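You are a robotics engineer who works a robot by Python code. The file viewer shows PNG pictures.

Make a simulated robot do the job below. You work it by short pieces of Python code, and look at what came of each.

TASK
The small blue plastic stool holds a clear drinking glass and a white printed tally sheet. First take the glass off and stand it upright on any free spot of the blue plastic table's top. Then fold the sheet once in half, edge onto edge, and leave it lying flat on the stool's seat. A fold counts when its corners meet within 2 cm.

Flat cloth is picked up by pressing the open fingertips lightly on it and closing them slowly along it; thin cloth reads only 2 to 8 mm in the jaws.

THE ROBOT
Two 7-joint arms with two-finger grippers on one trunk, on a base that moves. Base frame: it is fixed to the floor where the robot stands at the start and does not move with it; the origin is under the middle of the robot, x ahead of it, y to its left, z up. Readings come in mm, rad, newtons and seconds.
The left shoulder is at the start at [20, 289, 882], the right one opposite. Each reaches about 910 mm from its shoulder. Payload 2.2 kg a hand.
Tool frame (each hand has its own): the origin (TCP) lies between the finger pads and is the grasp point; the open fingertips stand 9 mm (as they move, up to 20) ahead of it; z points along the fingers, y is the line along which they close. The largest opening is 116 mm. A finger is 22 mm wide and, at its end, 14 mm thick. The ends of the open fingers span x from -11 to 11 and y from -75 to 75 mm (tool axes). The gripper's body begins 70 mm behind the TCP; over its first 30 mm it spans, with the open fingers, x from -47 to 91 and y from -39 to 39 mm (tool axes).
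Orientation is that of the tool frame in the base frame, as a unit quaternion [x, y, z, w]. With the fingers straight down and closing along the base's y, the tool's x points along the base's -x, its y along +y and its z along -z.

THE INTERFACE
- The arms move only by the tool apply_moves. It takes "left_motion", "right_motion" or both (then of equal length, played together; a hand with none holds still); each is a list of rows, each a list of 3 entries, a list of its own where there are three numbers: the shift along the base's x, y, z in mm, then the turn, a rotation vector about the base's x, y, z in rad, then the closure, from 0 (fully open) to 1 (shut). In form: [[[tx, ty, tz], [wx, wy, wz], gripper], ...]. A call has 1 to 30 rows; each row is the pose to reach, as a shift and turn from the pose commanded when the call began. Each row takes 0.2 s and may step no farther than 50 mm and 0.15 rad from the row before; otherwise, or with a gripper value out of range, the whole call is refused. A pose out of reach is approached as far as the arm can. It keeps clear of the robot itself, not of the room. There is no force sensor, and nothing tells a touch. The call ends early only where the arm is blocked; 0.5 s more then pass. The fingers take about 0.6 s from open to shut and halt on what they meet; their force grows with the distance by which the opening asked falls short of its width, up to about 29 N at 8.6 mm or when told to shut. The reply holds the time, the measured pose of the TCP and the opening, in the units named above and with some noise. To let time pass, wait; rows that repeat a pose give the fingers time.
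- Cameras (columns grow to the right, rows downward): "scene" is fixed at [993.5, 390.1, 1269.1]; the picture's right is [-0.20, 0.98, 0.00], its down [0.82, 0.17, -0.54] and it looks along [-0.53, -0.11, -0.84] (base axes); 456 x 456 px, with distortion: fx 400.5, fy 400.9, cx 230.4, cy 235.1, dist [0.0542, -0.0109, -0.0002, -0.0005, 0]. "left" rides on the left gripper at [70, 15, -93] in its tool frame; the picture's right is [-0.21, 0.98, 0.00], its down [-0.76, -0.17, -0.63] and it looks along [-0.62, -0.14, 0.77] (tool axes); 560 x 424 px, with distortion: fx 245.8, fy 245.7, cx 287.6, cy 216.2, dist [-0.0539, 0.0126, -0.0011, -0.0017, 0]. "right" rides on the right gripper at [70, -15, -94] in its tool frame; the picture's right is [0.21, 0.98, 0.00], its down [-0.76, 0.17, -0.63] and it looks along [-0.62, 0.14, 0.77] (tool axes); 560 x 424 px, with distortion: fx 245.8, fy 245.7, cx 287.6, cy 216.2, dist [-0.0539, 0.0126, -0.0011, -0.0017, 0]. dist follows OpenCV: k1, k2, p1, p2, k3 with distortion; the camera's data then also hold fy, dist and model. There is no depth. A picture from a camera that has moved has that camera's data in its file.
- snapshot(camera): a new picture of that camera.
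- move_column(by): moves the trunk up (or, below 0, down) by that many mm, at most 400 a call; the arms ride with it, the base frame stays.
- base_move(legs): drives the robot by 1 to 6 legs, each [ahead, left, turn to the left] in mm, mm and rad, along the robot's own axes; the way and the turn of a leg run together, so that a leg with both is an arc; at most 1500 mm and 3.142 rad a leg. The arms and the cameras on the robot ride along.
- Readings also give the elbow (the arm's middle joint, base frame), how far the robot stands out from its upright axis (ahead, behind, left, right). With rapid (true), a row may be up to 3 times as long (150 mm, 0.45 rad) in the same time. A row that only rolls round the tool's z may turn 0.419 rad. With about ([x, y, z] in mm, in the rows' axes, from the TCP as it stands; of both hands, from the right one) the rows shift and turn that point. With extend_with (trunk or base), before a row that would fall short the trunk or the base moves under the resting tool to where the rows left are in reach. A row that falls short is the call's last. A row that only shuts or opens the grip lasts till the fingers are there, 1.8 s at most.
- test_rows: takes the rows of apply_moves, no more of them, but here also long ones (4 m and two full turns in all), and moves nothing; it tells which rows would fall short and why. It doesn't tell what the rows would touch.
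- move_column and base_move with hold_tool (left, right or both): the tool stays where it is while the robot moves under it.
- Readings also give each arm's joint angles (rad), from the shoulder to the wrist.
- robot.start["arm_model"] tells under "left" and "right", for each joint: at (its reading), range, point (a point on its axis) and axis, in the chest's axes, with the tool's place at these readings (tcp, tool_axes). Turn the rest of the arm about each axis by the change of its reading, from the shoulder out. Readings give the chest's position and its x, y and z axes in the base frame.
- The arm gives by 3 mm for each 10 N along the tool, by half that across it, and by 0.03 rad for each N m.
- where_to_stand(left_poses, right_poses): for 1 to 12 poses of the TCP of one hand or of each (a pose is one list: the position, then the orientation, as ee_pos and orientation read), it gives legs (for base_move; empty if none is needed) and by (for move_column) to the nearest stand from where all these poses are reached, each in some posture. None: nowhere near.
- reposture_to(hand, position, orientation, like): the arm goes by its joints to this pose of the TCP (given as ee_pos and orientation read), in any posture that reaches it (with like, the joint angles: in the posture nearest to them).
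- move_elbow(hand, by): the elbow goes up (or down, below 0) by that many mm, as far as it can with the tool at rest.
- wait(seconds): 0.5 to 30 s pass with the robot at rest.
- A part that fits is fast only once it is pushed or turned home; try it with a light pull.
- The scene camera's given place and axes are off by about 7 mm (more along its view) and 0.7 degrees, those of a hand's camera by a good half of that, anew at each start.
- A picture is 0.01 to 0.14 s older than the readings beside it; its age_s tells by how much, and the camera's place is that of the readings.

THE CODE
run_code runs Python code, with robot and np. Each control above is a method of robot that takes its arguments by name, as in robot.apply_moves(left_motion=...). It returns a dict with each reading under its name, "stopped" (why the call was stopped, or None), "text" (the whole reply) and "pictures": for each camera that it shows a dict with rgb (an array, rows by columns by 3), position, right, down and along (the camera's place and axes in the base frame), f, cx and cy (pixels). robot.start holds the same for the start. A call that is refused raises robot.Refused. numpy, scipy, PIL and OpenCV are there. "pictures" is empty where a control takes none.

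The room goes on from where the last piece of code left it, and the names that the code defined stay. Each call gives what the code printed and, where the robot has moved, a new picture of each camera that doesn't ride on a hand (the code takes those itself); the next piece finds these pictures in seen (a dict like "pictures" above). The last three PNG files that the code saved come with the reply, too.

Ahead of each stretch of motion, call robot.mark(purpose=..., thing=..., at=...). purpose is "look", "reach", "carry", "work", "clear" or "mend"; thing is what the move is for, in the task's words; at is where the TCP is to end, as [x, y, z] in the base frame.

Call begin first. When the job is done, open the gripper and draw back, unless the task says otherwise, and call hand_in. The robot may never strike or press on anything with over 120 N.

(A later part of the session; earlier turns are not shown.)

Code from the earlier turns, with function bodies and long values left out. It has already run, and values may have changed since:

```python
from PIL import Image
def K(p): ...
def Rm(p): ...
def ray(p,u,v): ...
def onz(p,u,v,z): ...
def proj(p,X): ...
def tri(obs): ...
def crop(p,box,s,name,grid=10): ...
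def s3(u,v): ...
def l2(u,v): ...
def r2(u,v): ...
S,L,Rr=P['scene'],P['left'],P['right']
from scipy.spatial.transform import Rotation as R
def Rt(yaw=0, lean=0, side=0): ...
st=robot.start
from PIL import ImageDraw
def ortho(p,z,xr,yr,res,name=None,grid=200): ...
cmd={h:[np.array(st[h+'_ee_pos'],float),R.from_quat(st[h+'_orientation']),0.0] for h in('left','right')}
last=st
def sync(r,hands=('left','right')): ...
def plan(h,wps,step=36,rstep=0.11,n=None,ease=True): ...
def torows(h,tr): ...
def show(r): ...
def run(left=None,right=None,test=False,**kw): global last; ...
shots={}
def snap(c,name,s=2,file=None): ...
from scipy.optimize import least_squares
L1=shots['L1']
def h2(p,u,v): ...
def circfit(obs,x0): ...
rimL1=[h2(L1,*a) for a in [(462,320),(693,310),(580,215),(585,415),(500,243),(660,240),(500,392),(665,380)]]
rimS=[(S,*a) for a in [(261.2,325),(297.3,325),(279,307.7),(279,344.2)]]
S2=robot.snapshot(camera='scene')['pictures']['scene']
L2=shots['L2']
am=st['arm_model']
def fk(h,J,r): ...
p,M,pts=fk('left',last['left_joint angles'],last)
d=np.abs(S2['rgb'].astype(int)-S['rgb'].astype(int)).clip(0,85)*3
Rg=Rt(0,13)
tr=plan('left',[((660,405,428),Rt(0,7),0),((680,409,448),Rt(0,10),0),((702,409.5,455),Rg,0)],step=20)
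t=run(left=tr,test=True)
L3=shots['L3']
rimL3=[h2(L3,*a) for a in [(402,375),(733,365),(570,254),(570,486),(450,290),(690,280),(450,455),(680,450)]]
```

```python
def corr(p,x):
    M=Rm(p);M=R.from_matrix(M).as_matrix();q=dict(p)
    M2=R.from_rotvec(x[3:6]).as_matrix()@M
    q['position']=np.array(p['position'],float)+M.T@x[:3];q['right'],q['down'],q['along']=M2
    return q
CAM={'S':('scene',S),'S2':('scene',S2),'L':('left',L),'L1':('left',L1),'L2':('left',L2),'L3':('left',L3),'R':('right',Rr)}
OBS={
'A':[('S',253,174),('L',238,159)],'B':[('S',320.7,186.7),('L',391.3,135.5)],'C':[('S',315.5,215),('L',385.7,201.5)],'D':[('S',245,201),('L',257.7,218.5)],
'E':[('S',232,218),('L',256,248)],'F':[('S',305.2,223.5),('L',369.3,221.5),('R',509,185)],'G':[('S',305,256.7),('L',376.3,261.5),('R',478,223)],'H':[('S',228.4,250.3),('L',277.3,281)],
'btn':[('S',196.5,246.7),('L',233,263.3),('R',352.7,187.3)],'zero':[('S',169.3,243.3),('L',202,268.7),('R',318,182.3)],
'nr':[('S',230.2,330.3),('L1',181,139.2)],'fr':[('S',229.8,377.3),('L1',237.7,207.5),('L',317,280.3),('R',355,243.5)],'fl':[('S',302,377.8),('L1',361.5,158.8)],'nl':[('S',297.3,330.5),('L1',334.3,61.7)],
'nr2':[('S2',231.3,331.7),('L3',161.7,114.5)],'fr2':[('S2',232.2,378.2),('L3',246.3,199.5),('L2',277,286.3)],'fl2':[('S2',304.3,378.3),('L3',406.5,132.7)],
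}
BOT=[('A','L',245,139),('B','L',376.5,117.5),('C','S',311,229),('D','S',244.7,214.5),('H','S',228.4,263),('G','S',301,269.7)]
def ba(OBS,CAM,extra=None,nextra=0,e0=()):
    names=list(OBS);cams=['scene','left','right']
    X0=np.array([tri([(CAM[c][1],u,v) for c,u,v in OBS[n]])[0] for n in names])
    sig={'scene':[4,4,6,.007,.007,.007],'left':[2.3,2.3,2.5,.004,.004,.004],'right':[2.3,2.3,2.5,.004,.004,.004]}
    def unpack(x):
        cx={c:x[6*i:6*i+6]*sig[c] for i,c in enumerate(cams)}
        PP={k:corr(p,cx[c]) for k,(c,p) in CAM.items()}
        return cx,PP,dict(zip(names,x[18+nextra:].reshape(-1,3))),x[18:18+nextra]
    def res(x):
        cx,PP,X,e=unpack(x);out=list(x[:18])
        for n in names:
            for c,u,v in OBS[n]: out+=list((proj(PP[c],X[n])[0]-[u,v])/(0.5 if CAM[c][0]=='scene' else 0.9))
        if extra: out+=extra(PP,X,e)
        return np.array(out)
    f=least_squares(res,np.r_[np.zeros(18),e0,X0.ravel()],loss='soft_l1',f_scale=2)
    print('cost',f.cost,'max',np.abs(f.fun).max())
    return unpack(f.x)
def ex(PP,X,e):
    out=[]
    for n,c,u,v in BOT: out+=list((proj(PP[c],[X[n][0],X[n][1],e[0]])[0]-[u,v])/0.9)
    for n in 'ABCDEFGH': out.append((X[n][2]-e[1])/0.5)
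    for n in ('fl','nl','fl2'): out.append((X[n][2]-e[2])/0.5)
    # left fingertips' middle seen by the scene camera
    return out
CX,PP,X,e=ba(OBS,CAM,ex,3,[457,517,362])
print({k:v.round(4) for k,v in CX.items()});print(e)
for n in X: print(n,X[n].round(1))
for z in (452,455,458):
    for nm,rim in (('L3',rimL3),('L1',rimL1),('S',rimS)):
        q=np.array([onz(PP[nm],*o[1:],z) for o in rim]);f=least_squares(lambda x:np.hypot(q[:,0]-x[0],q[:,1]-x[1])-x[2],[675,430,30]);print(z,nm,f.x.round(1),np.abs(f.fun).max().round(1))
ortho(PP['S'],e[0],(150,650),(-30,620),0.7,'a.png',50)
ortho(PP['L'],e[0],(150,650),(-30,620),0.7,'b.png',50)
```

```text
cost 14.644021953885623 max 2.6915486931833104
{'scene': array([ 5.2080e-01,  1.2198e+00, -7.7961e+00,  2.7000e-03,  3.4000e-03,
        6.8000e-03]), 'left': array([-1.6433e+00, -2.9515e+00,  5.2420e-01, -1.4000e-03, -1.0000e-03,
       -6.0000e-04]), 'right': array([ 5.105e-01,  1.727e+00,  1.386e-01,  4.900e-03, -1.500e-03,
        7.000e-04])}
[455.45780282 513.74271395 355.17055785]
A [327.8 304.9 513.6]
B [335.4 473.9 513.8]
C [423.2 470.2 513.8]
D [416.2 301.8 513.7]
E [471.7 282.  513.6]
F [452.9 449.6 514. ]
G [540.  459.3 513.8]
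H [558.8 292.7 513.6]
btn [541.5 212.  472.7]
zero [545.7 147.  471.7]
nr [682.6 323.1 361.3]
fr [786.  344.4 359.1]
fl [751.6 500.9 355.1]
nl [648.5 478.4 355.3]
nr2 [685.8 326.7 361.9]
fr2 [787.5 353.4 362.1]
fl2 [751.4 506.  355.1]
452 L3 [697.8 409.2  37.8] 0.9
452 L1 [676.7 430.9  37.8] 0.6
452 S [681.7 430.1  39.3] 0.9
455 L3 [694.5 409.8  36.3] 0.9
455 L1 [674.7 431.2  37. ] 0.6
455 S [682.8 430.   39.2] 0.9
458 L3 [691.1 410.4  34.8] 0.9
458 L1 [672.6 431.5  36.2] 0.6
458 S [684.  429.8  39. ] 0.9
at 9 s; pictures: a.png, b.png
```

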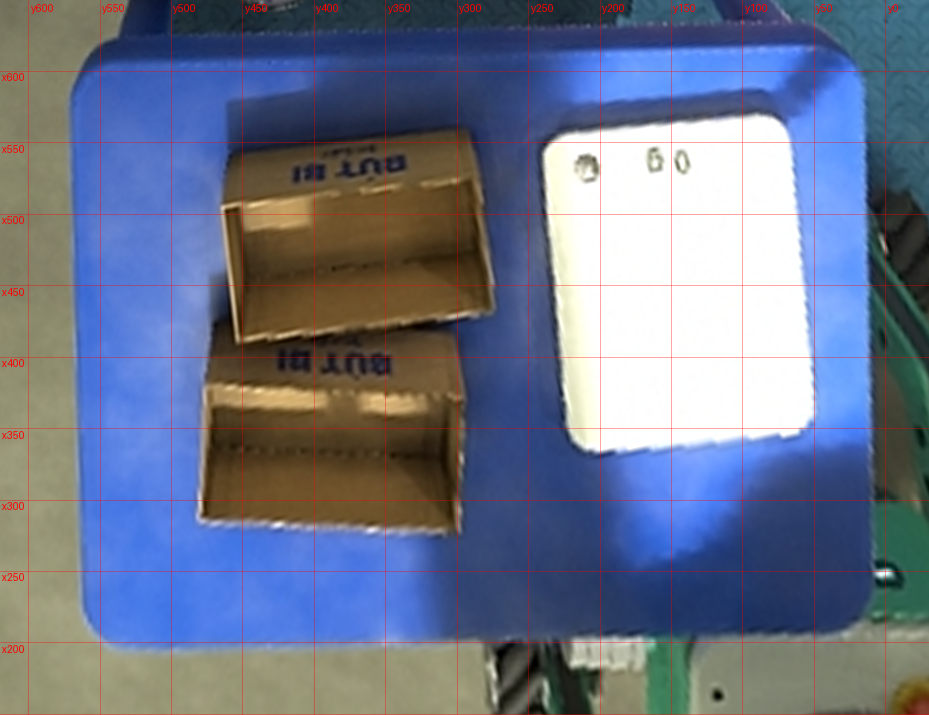

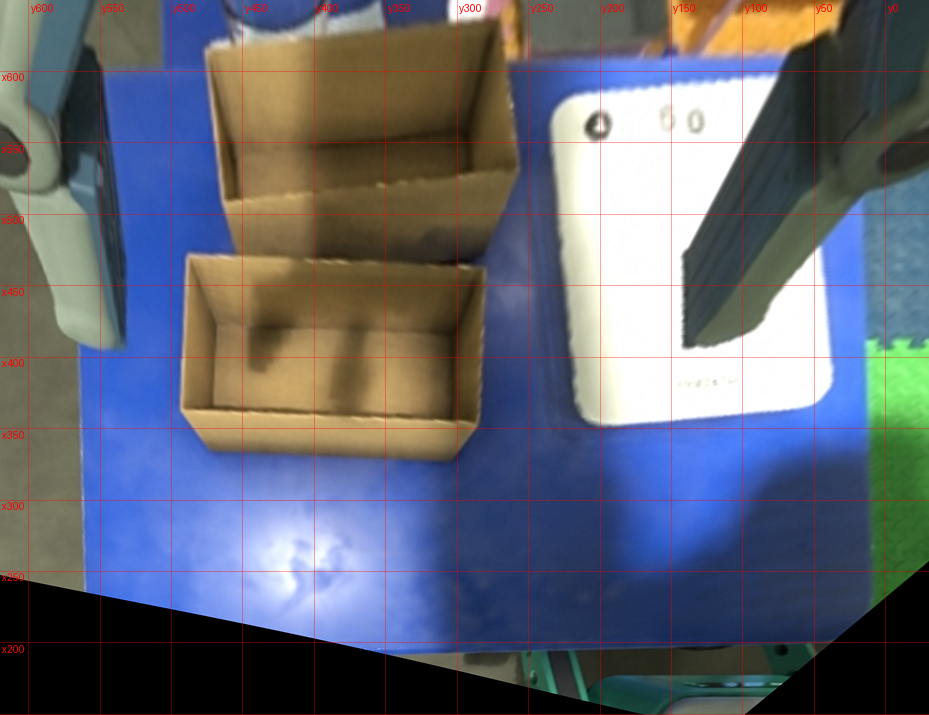

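```python
robot.mark(purpose='reach',thing='drinking glass',at=[701,409,428])
r=robot.move_column(by=-25);sync(r);show(r);last=r
if r['stopped'] is None and np.linalg.norm(np.array(r['left_ee_pos'])-[705,408,431])<6:
    q=cmd['left'][1];p=np.array([701,409.5,428.])
    r=run(left=[((cmd['left'][0]+p)/2,q,0.1),(p,q,0.22),(p,q,0.47)])
    snap('left','L4')
```

```text
t 9.6 stopped None
  left [705.2, 409.6, 431.4] [0.002, 0.993, 0.001, 0.118] open 114.5 cmd [705.2 409.6 431.4] J [1.374, 0.192, 0.126, 0.326, -0.056, -0.838, -0.192] elbow [365.6, 354.0, 759.7]
  right [394.8, 54.6, 733.7] [0.0, 1.0, -0.002, 0.002] open 114.4 cmd [394.8  54.6 733.7] J [1.943, 0.045, 1.363, 1.634, 1.951, 1.372, -1.632] elbow [362.2, -276.8, 985.9]
  base [0.3, -0.1, 0.005] trunk [0.0, 490.0] out [732.0, 275.0, 485.0, 351.0]
t 11.8 stopped None
  left [700.8, 407.8, 426.3] [0.001, 0.994, -0.002, 0.112] open 86.5 cmd [701.  409.5 428. ] J [1.36, 0.194, 0.131, 0.309, -0.052, -0.853, -0.197] elbow [363.8, 356.4, 753.7]
  right [394.9, 54.8, 733.2] [0.0, 1.0, -0.002, 0.002] open 114.4 cmd [394.8  54.6 733.7] J [1.943, 0.045, 1.363, 1.635, 1.951, 1.372, -1.632] elbow [362.2, -276.8, 985.9]
  base [0.3, -0.1, 0.005] trunk [0.0, 490.0] out [730.0, 275.0, 469.0, 351.0]
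at 12 s; pictures: scene, L4.png
```

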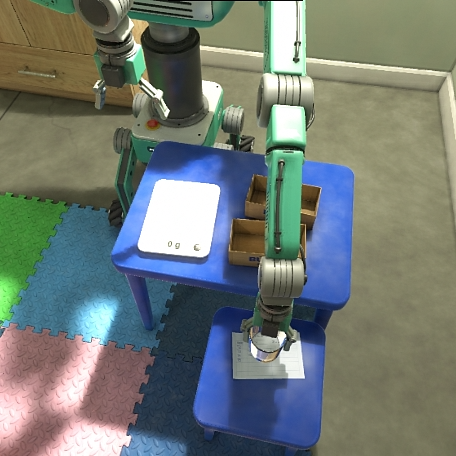

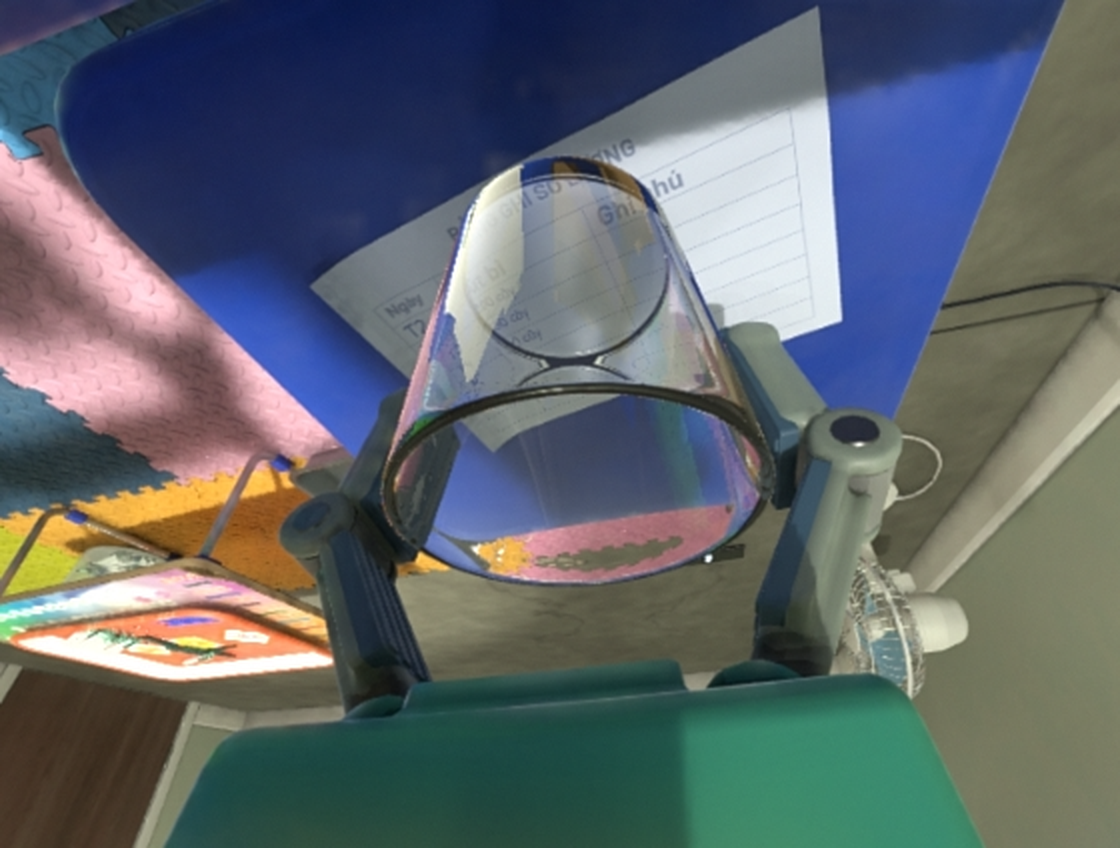

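```python
r=robot.snapshot(camera='left');print(r['text'])
L4=r['pictures']['left']
rimL4=[h2(L4,*a) for a in [(381,500),(776,485),(580,382),(580,584),(440,413),(720,403),(440,557),(720,552)]]
for z in (440,444,448,452):
    for nm,rim in (('L4',rimL4),('L3',rimL3),('L1',rimL1),('S',rimS)):
        q=np.array([onz(corr(o[0],CX['scene' if nm=='S' else 'left']),*o[1:],z) for o in rim]);f=least_squares(lambda x:np.hypot(q[:,0]-x[0],q[:,1]-x[1])-x[2],[675,430,30]);print(z,nm,f.x.round(1),np.abs(f.fun).max().round(1))
crop(L4,(130,140,470,320),4,'a.png',20)
crop(robot.snapshot(camera='scene')['pictures']['scene'],(220,290,320,390),10,'b.png')
```

```text
taken
440 L4 [717.7 407.1  47.3] 1.5
440 L3 [711.1 406.7  43.8] 1.1
440 L1 [684.8 429.6  41.2] 0.7
440 S [677.1 430.7  39.9] 0.9
444 L4 [710.5 408.3  44.2] 1.4
444 L3 [706.6 407.5  41.8] 1.0
444 L1 [682.1 430.   40.1] 0.7
444 S [678.6 430.5  39.7] 0.9
448 L4 [703.4 409.5  41. ] 1.3
448 L3 [702.2 408.4  39.8] 1.0
448 L1 [679.4 430.5  39. ] 0.6
448 S [680.1 430.3  39.5] 0.9
452 L4 [696.2 410.7  37.8] 1.2
452 L3 [697.8 409.2  37.8] 0.9
452 L1 [676.7 430.9  37.8] 0.6
452 S [681.7 430.1  39.3] 0.9
at 12 s; pictures: a.png, b.png
```

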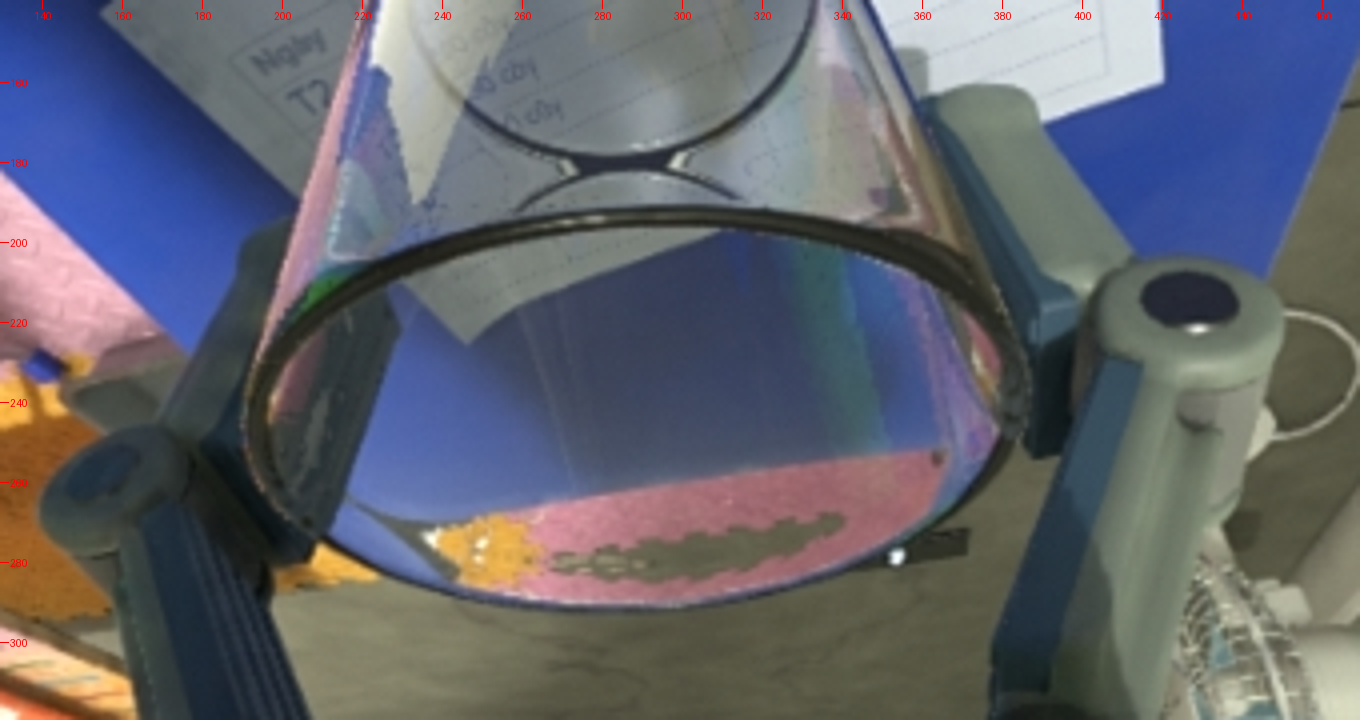

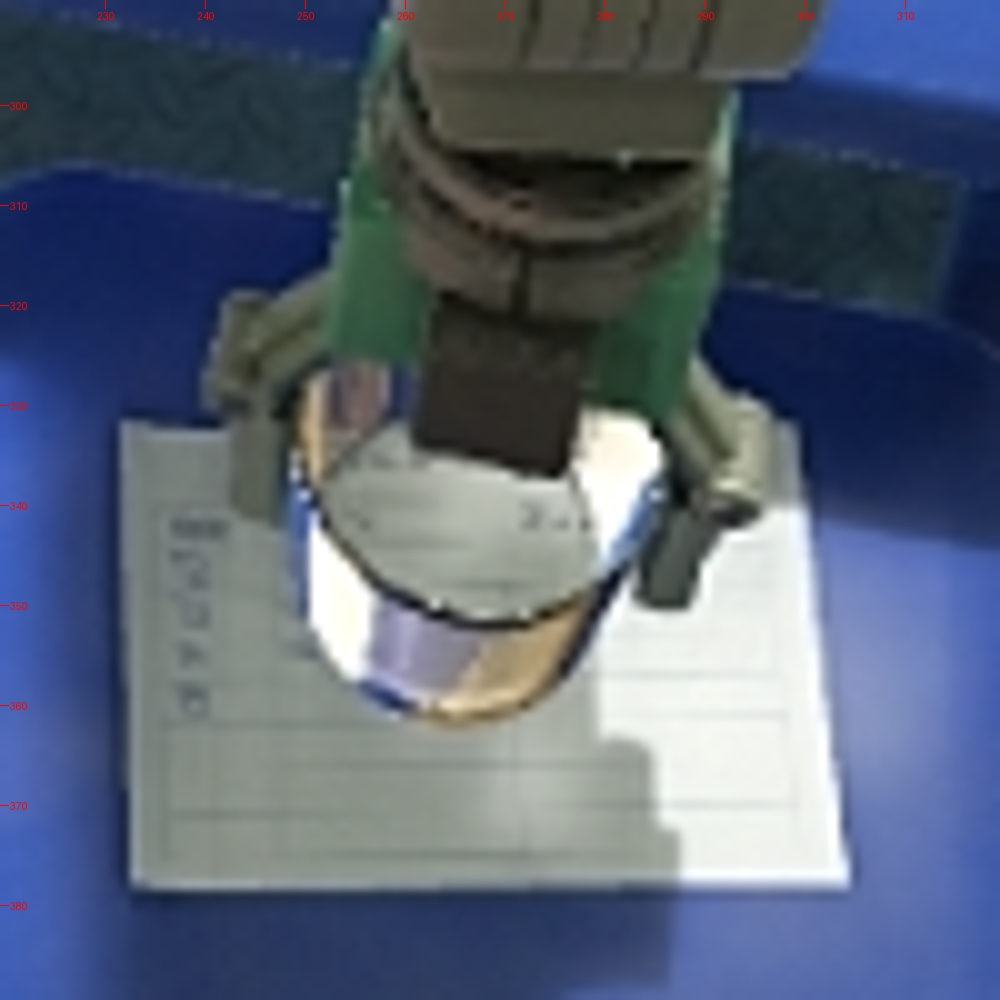

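```python
q=cmd['left'][1];qG=q;zG=426.3
robot.mark(purpose='carry',thing='drinking glass',at=[266,430,527])
tr=plan('left',[((701,409.5,460),q),((698,410,545),q)],step=28)
r=run(left=tr)
p=snap('left','L5')
crop(robot.snapshot(camera='scene')['pictures']['scene'],(200,260,350,410),6,'b.png')
```

```text
t 14.4 stopped None
  left [697.7, 409.0, 544.1] [0.001, 0.994, -0.001, 0.107] open 86.5 cmd [698. 410. 545.] J [1.763, 0.218, 0.063, 0.792, -0.087, -0.777, -0.159] elbow [375.9, 363.5, 895.3]
  right [394.9, 54.8, 733.2] [0.0, 1.0, -0.002, 0.002] open 114.4 cmd [394.8  54.6 733.7] J [1.943, 0.045, 1.363, 1.635, 1.951, 1.372, -1.632] elbow [362.2, -276.8, 985.9]
  base [0.3, -0.1, 0.005] trunk [0.0, 490.0] out [727.0, 275.0, 470.0, 350.0]
at 14 s; pictures: scene, L5.png, b.png
```

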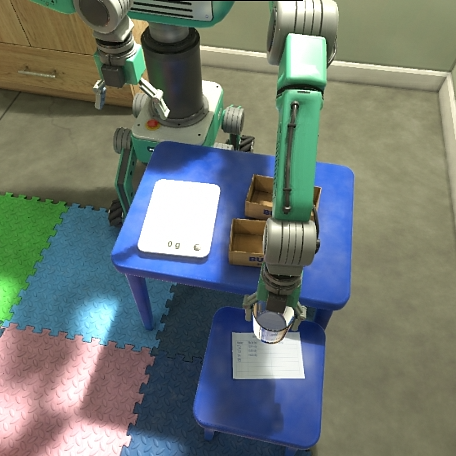

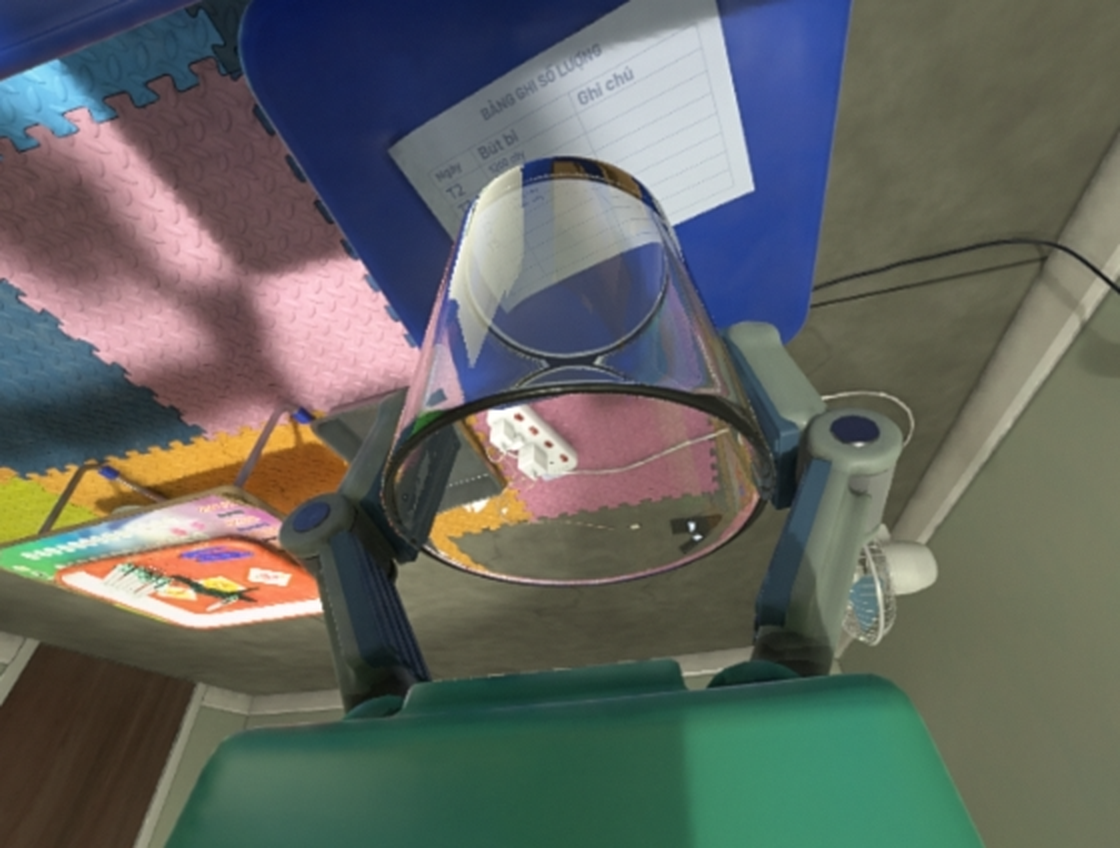

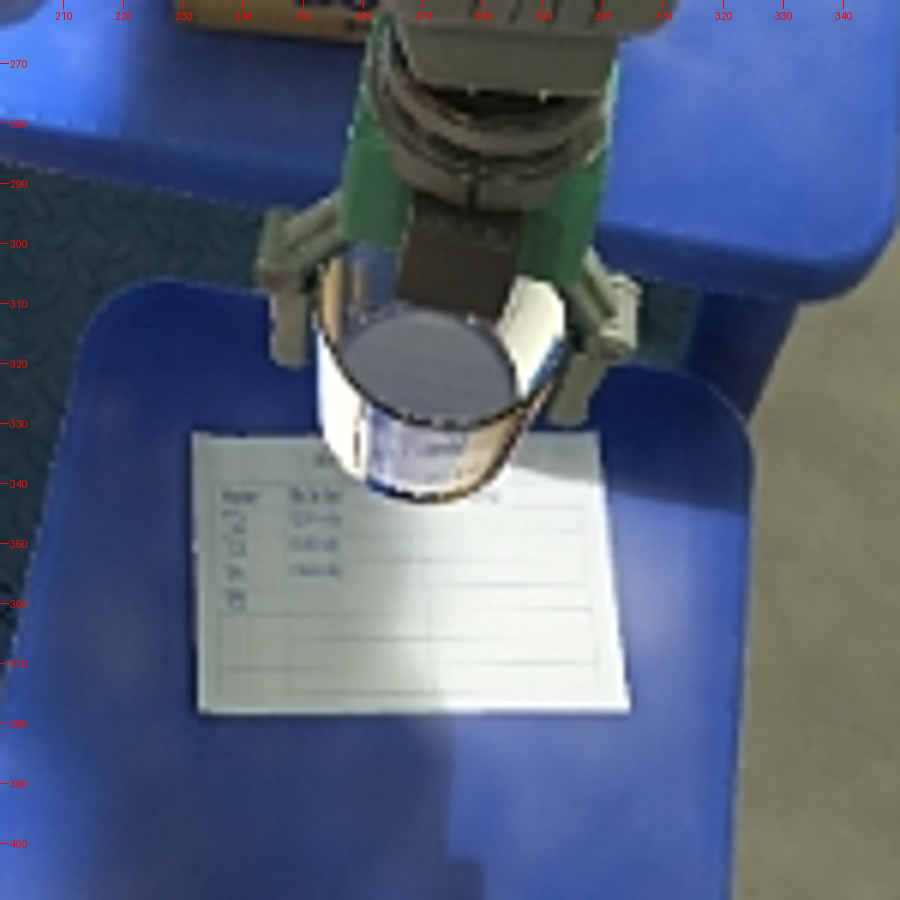

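```python
tr=plan('left',[((672,420,595),qG),((590,455,622),qG),((400,497,622),qG),((300,497,608),qG),((274,496,550),qG)],step=38)
t=run(left=tr+[(np.array([274,496,526.]),qG,0.47)],test=True)
if 'every row' in t['text']:
    robot.mark(purpose='carry',thing='drinking glass',at=[274,496,527])
    r=run(left=tr)
    p=snap('left','L6')
    shots['S6']=robot.snapshot(camera='scene')['pictures']['scene']
    crop(shots['S6'],(260,90,380,230),7,'b.png')
```

```text
19 rows: every row is in reach
t 19.0 stopped None
  left [274.5, 494.4, 549.5] [0.001, 0.995, -0.004, 0.103] open 86.5 cmd [274. 496. 550.] J [2.503, 0.571, -0.539, 2.358, -0.36, 0.19, -0.412] elbow [219.2, 498.2, 1080.0]
  right [394.9, 55.8, 733.8] [0.0, 1.0, -0.002, 0.002] open 114.4 cmd [394.8  54.6 733.7] J [1.941, 0.049, 1.361, 1.634, 1.951, 1.372, -1.635] elbow [363.2, -276.8, 985.2]
  base [0.3, -0.1, 0.005] trunk [0.0, 490.0] out [444.0, 277.0, 581.0, 350.0]
at 19 s; pictures: scene, L6.png, b.png
```

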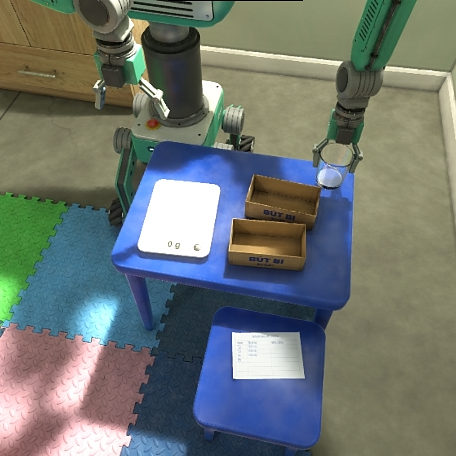

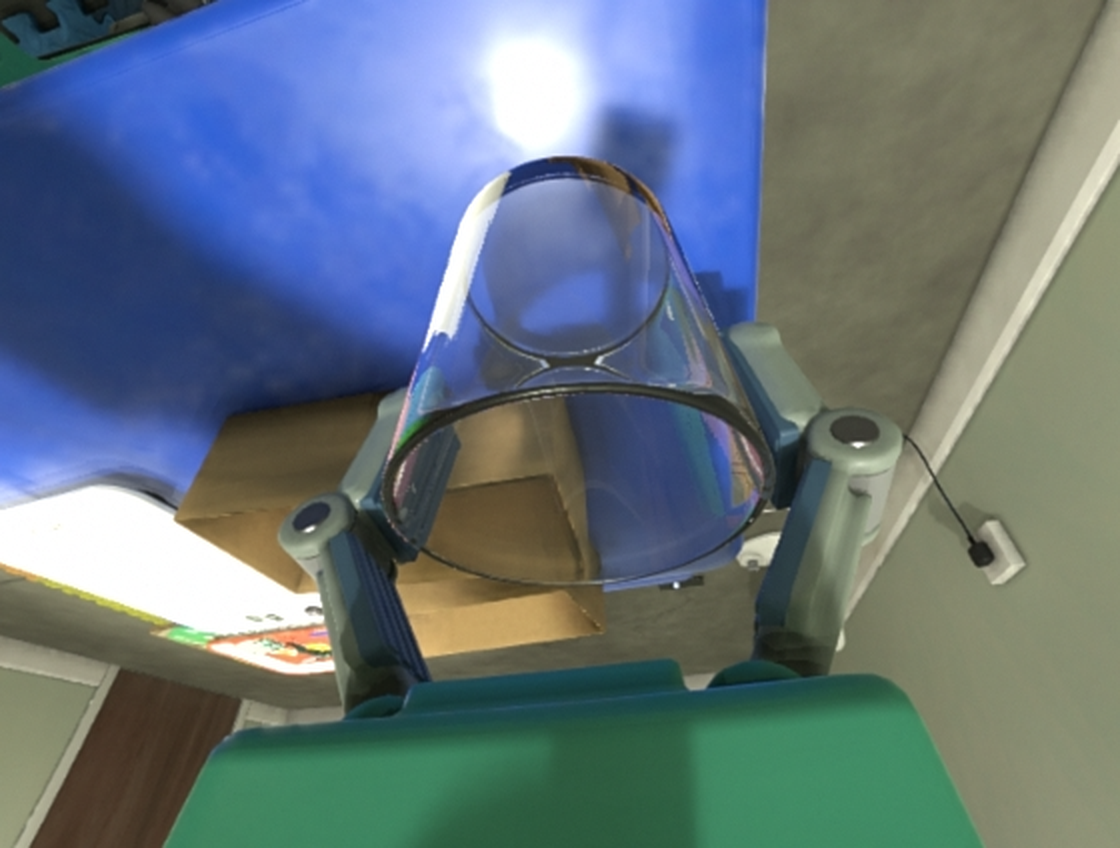

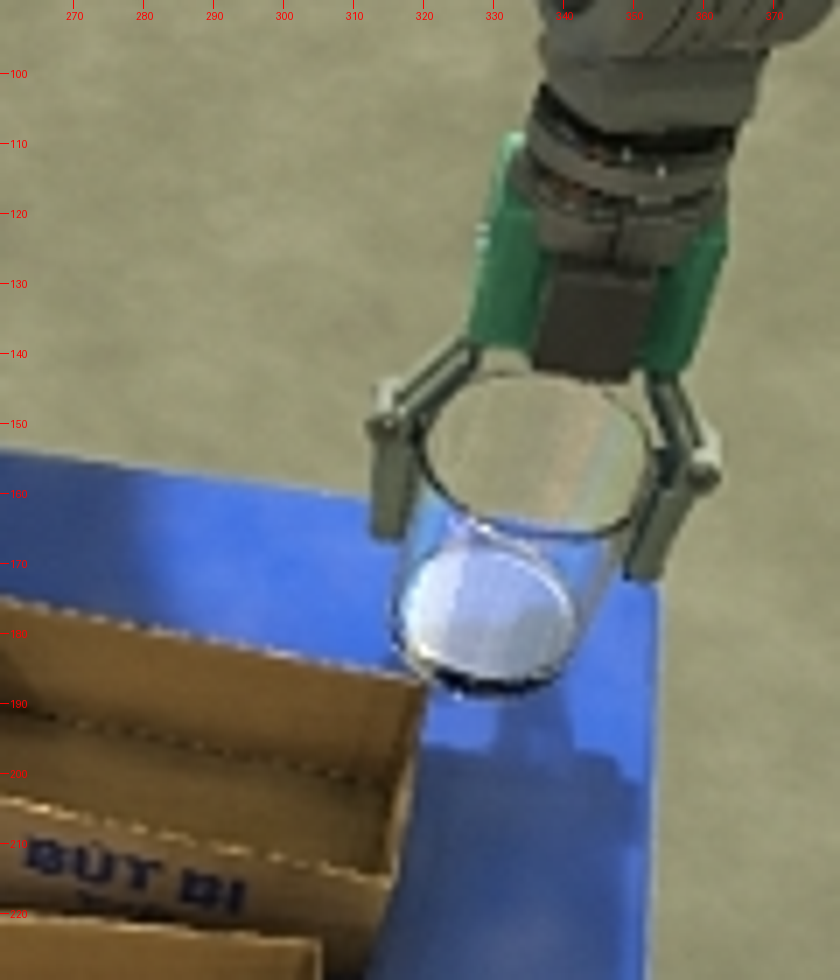

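```python
qP=R.from_rotvec([0.004,-0.016,0])*qG
tr=plan('left',[((274,496,525.5),qP)],step=9)
r=run(left=tr)
if r['stopped'] is None and np.linalg.norm(np.array(r['left_ee_pos'])-[274,495,526])<5:
    p=snap('left','L7')
    robot.mark(purpose='clear',thing='drinking glass',at=[300,490,640])
    p0=cmd['left'][0]
    r=run(left=[(p0,qP,0.2),(p0,qP,0.0)])
    p=snap('left','L8')
    crop(robot.snapshot(camera='scene')['pictures']['scene'],(260,90,380,230),7,'b.png')
```

```text
t 20.4 stopped None
  left [273.4, 495.7, 525.6] [0.001, 0.994, 0.001, 0.113] open 86.5 cmd [274.  496.  525.5] J [2.417, 0.606, -0.51, 2.34, -0.356, 0.272, -0.424] elbow [233.5, 507.0, 1057.8]
  right [394.8, 55.8, 733.9] [0.0, 1.0, -0.002, 0.002] open 114.4 cmd [394.8  54.6 733.7] J [1.941, 0.047, 1.361, 1.634, 1.951, 1.372, -1.635] elbow [362.6, -273.3, 985.0]
  base [0.3, -0.1, 0.005] trunk [0.0, 490.0] out [444.0, 277.0, 590.0, 350.0]
t 21.8 stopped None
  left [273.3, 495.7, 525.3] [0.001, 0.993, -0.003, 0.114] open 114.2 cmd [274.  496.  525.5] J [2.419, 0.614, -0.511, 2.337, -0.361, 0.271, -0.426] elbow [231.0, 509.7, 1057.2]
  right [394.7, 55.8, 733.8] [0.0, 1.0, -0.002, 0.002] open 114.4 cmd [394.8  54.6 733.7] J [1.941, 0.047, 1.361, 1.634, 1.951, 1.372, -1.635] elbow [362.6, -273.3, 985.0]
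  base [0.3, -0.1, 0.005] trunk [0.0, 490.0] out [444.0, 277.0, 592.0, 350.0]
at 22 s; pictures: scene, L7.png, L8.png, b.png
```

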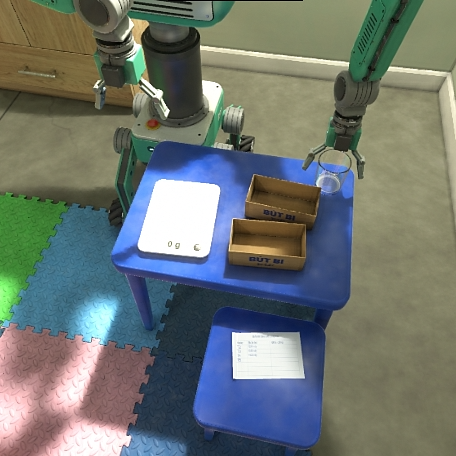

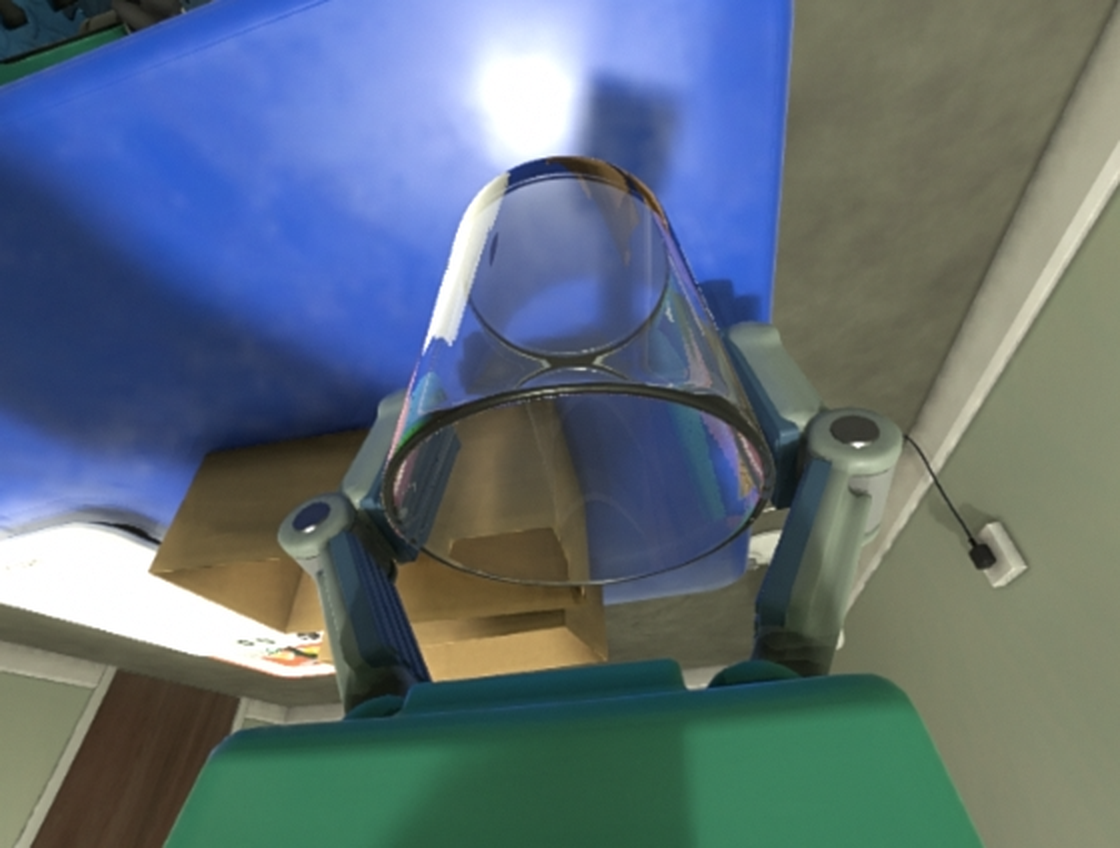

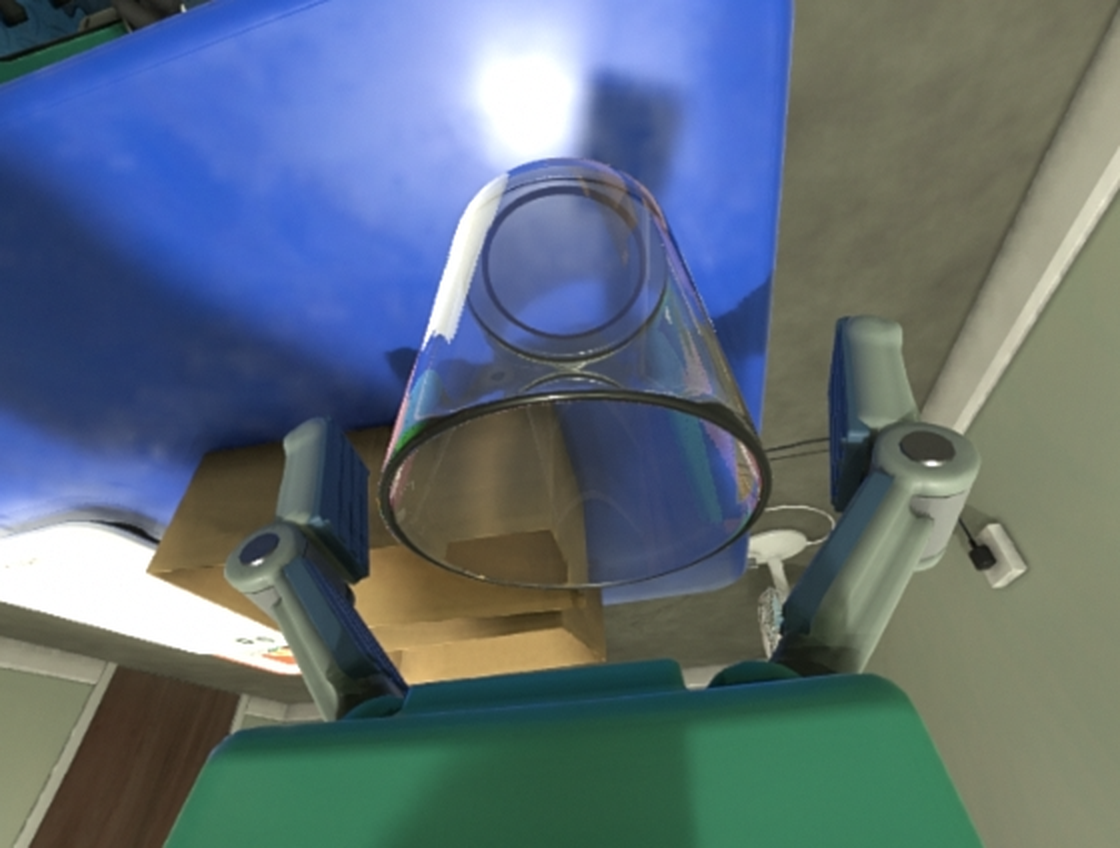

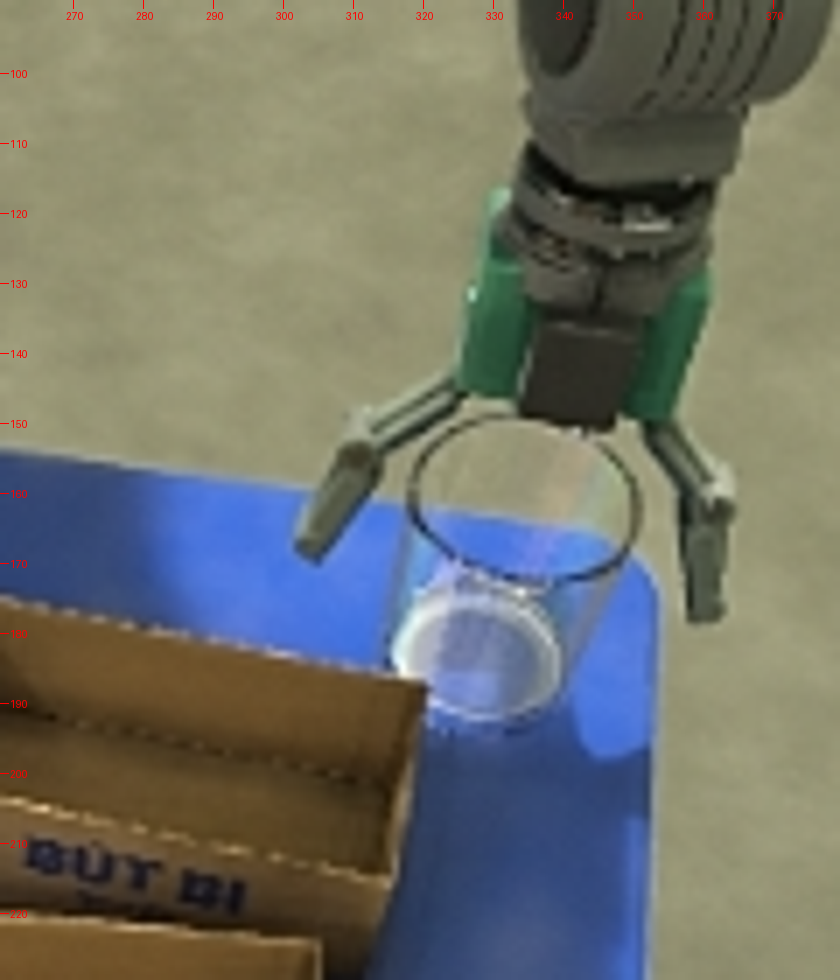

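```python
def C(p,c): return corr(p,CX[c])
cL={k:C(shots[k],'left') for k in ['L1','L2','L3','L4','L5','L6']};cR=C(Rr,'right');cS=C(S,'scene');cL0=C(L,'left')
print('foot left',tri([(cR,199,226.5),h2(cL['L4'],282,463),h2(cL['L5'],303,415)]))
print('foot right',tri([(cL['L1'],52,263.5),h2(cL['L2'],124,570),h2(cL['L3'],78,501),h2(cL['L4'],75,517),h2(cL['L5'],109,472)]),onz(cL['L1'],52,263.5,10))
print('desk corner',tri([(cR,189,247.5),h2(cL['L2'],245,622),h2(cL['L4'],205,557),h2(cL['L5'],235,488),h2(cL['L3'],212,536)]))
for z in (230,260,290):
    print(z,onz(cR,189,247.5,z).round(),onz(cR,33,235,z).round(),onz(*h2(cL['L5'],235,488),z).round(),onz(*h2(cL['L5'],0,545),z).round(),onz(*h2(cL['L4'],205,557),z).round(),onz(*h2(cL['L4'],0,600),z).round())
S8=C(robot.snapshot(camera='scene')['pictures']['scene'],'scene')
crop(S8,(90,60,290,350),5,'a.png',10)
ortho(cL['L5'],0,(500,1700),(-1200,600),1.8,'b.png',100)
crop(cL['L5'],(0,160,280,330),5,'c.png',20)
```

```text
foot left (array([1186.2, -203.2,  -10. ]), [5.8, 4.9, 1.0])
foot right (array([1212.7, -681.2,   17.1]), [1.6, 2.2, 3.7, 2.4, 1.7]) [1221.49416488 -693.66686355   10.        ]
desk corner (array([1101.3, -181. ,  208.5]), [12.1, 1.8, 4.1, 3.3, 5.7])
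230 [1058. -172.  230.] [1124. -745.  230.] [1078. -155.  230.] [1124. -662.  230.] [1070. -137.  230.] [1112. -536.  230.]
260 [1022. -162.  260.] [1086. -707.  260.] [1042. -110.  260.] [1084. -578.  260.] [1019.  -74.  260.] [1056. -429.  260.]
290 [ 987. -151.  290.] [1048. -669.  290.] [1006.  -65.  290.] [1044. -494.  290.] [968. -12. 290.] [1000. -322.  290.]
at 22 s; pictures: a.png, b.png, c.png
```

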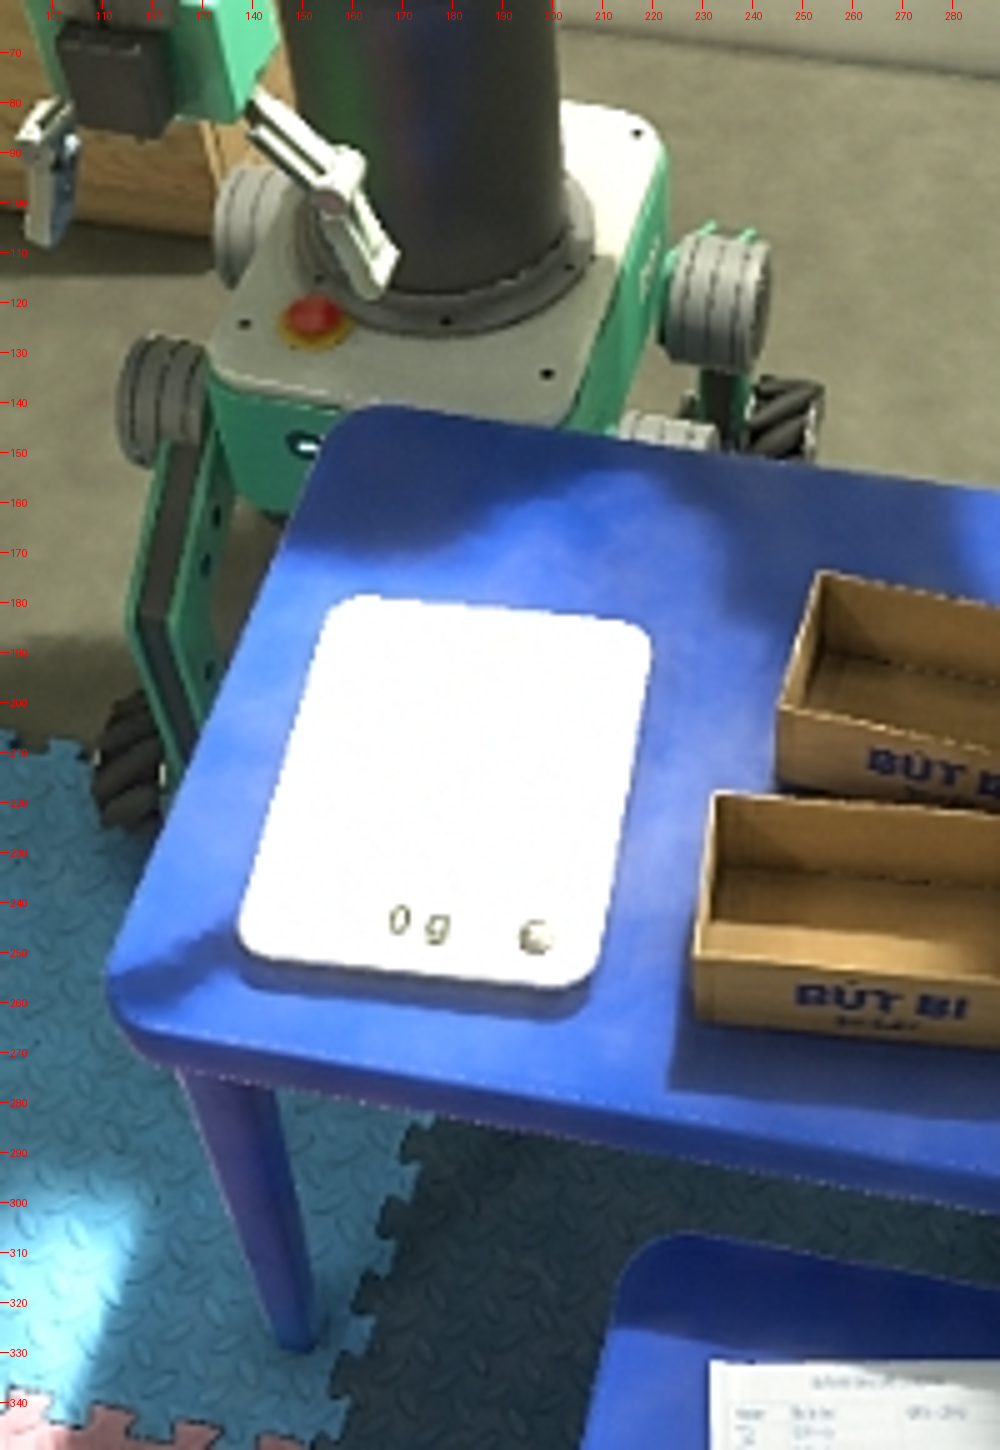

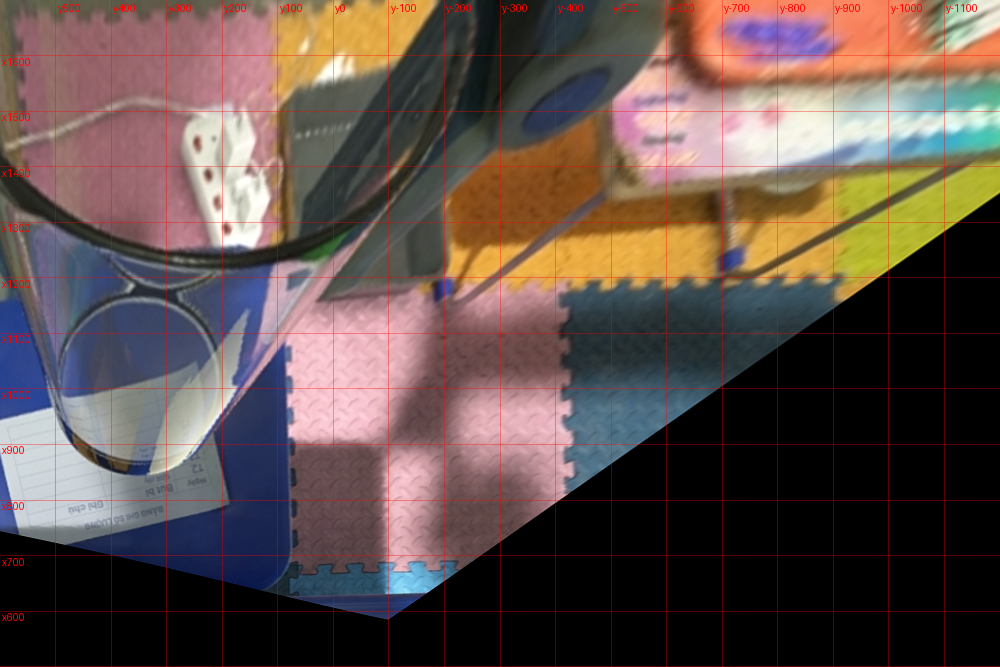

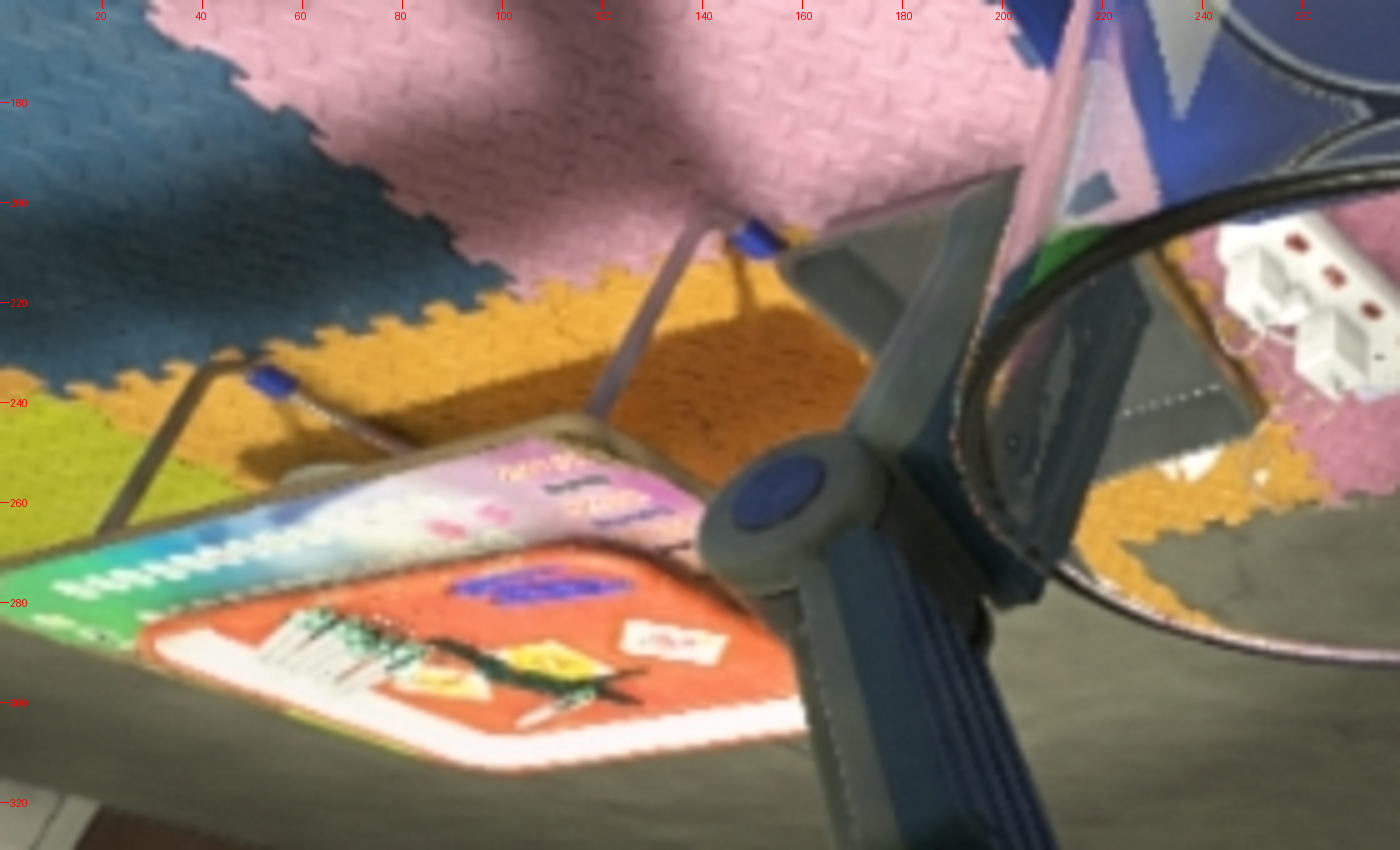

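```python
def sym(uvFR,uvRL):
    f=least_squares(lambda x:np.r_[proj(S8,[x[0],-x[1],x[2]])[0]-uvFR,proj(S8,[-x[0],x[1],x[2]])[0]-uvRL],[150,150,200]);return f.x.round(),f.fun.round(1)
print('screw',sym([138.3,124],[216.7,86]))
print('hip outer',sym([115,141],[241,120]))
print('wheel',sym([115,212.5],[247,143]))
for z in (0,50,100): print(z,onz(S8,108,213,z).round(),onz(S8,123,213,z).round(),onz(S8,254,141,z).round(),onz(S8,240,141,z).round())
for z in (150,200,250): print('knee',z,onz(S8,115,182,z).round(),onz(S8,124,183,z).round())
for z in (330,360): print('hip',z,onz(S8,112.5,141,z).round(),onz(S8,130,141,z).round(),onz(S8,243.5,118,z).round(),onz(S8,222,118,z).round())
print('leg foot',onz(S8,145,328,0).round(),onz(S8,152.5,328,0).round(),'top',onz(S8,124.5,273,380).round(),onz(S8,144,276,380).round())
print('stool foot',onz(S8,208,439,0).round(),'cab',[onz(S8,*uv,0).round() for uv in [(0,88),(90,102),(131,106.5)]])
def overlay(p,boxes,name,box=(0,0,456,456),s=3):
    im=Image.fromarray(p['rgb']).crop(box).resize(((box[2]-box[0])*s,(box[3]-box[1])*s),Image.BICUBIC);d=ImageDraw.Draw(im)
    for pl in boxes:
        uv=(proj(p,pl)-box[:2]+.5)*s;d.line([tuple(a) for a in uv],fill='red')
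    im.save(name)
def wheel(cx,cy,r=50,w=25):
    a=np.linspace(0,2*np.pi,20);return [np.c_[cx+r*np.cos(a),np.full(20,cy+s*w),r+r*np.sin(a)] for s in(-1,1)]
overlay(S8,wheel(226,-200)+wheel(-226,200),'a.png',(90,60,290,260),5)
```

```text
screw (array([114.,  98., 408.]), array([-1.8,  0.1, -1.9,  0.4]))
hip outer (array([ 98., 198., 300.]), array([ 1.2, -0. ,  1.2, -0.3]))
wheel (array([230., 205.,  67.]), array([ 1.6, -0. ,  1.8, -0.5]))
0 [ 197. -270.    0.] [ 185. -213.    0.] [-312.  216.    0.] [-299.  155.    0.]
50 [ 229. -244.   50.] [ 217. -189.   50.] [-261.  223.   50.] [-248.  164.   50.]
100 [ 260. -218.  100.] [ 249. -166.  100.] [-209.  230.  100.] [-197.  174.  100.]
knee 150 [ 155. -219.  150.] [ 153. -185.  150.]
knee 200 [ 193. -192.  200.] [ 190. -160.  200.]
knee 250 [ 230. -164.  250.] [ 228. -134.  250.]
hip 330 [ 128. -191.  330.] [ 115. -136.  330.] [-73. 206. 330.] [-58. 134. 330.]
hip 360 [ 155. -173.  360.] [ 143. -119.  360.] [-39. 212. 360.] [-24. 142. 360.]
leg foot [609.  22.   0.] [604.  46.   0.] top [601.  36. 380.] [599.  86. 380.]
stool foot [878. 302.   0.] cab [array([ -391., -1042.,     0.]), array([-396., -590.,    0.]), array([-409., -392.,    0.])]
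at 22 s; pictures: a.png
```

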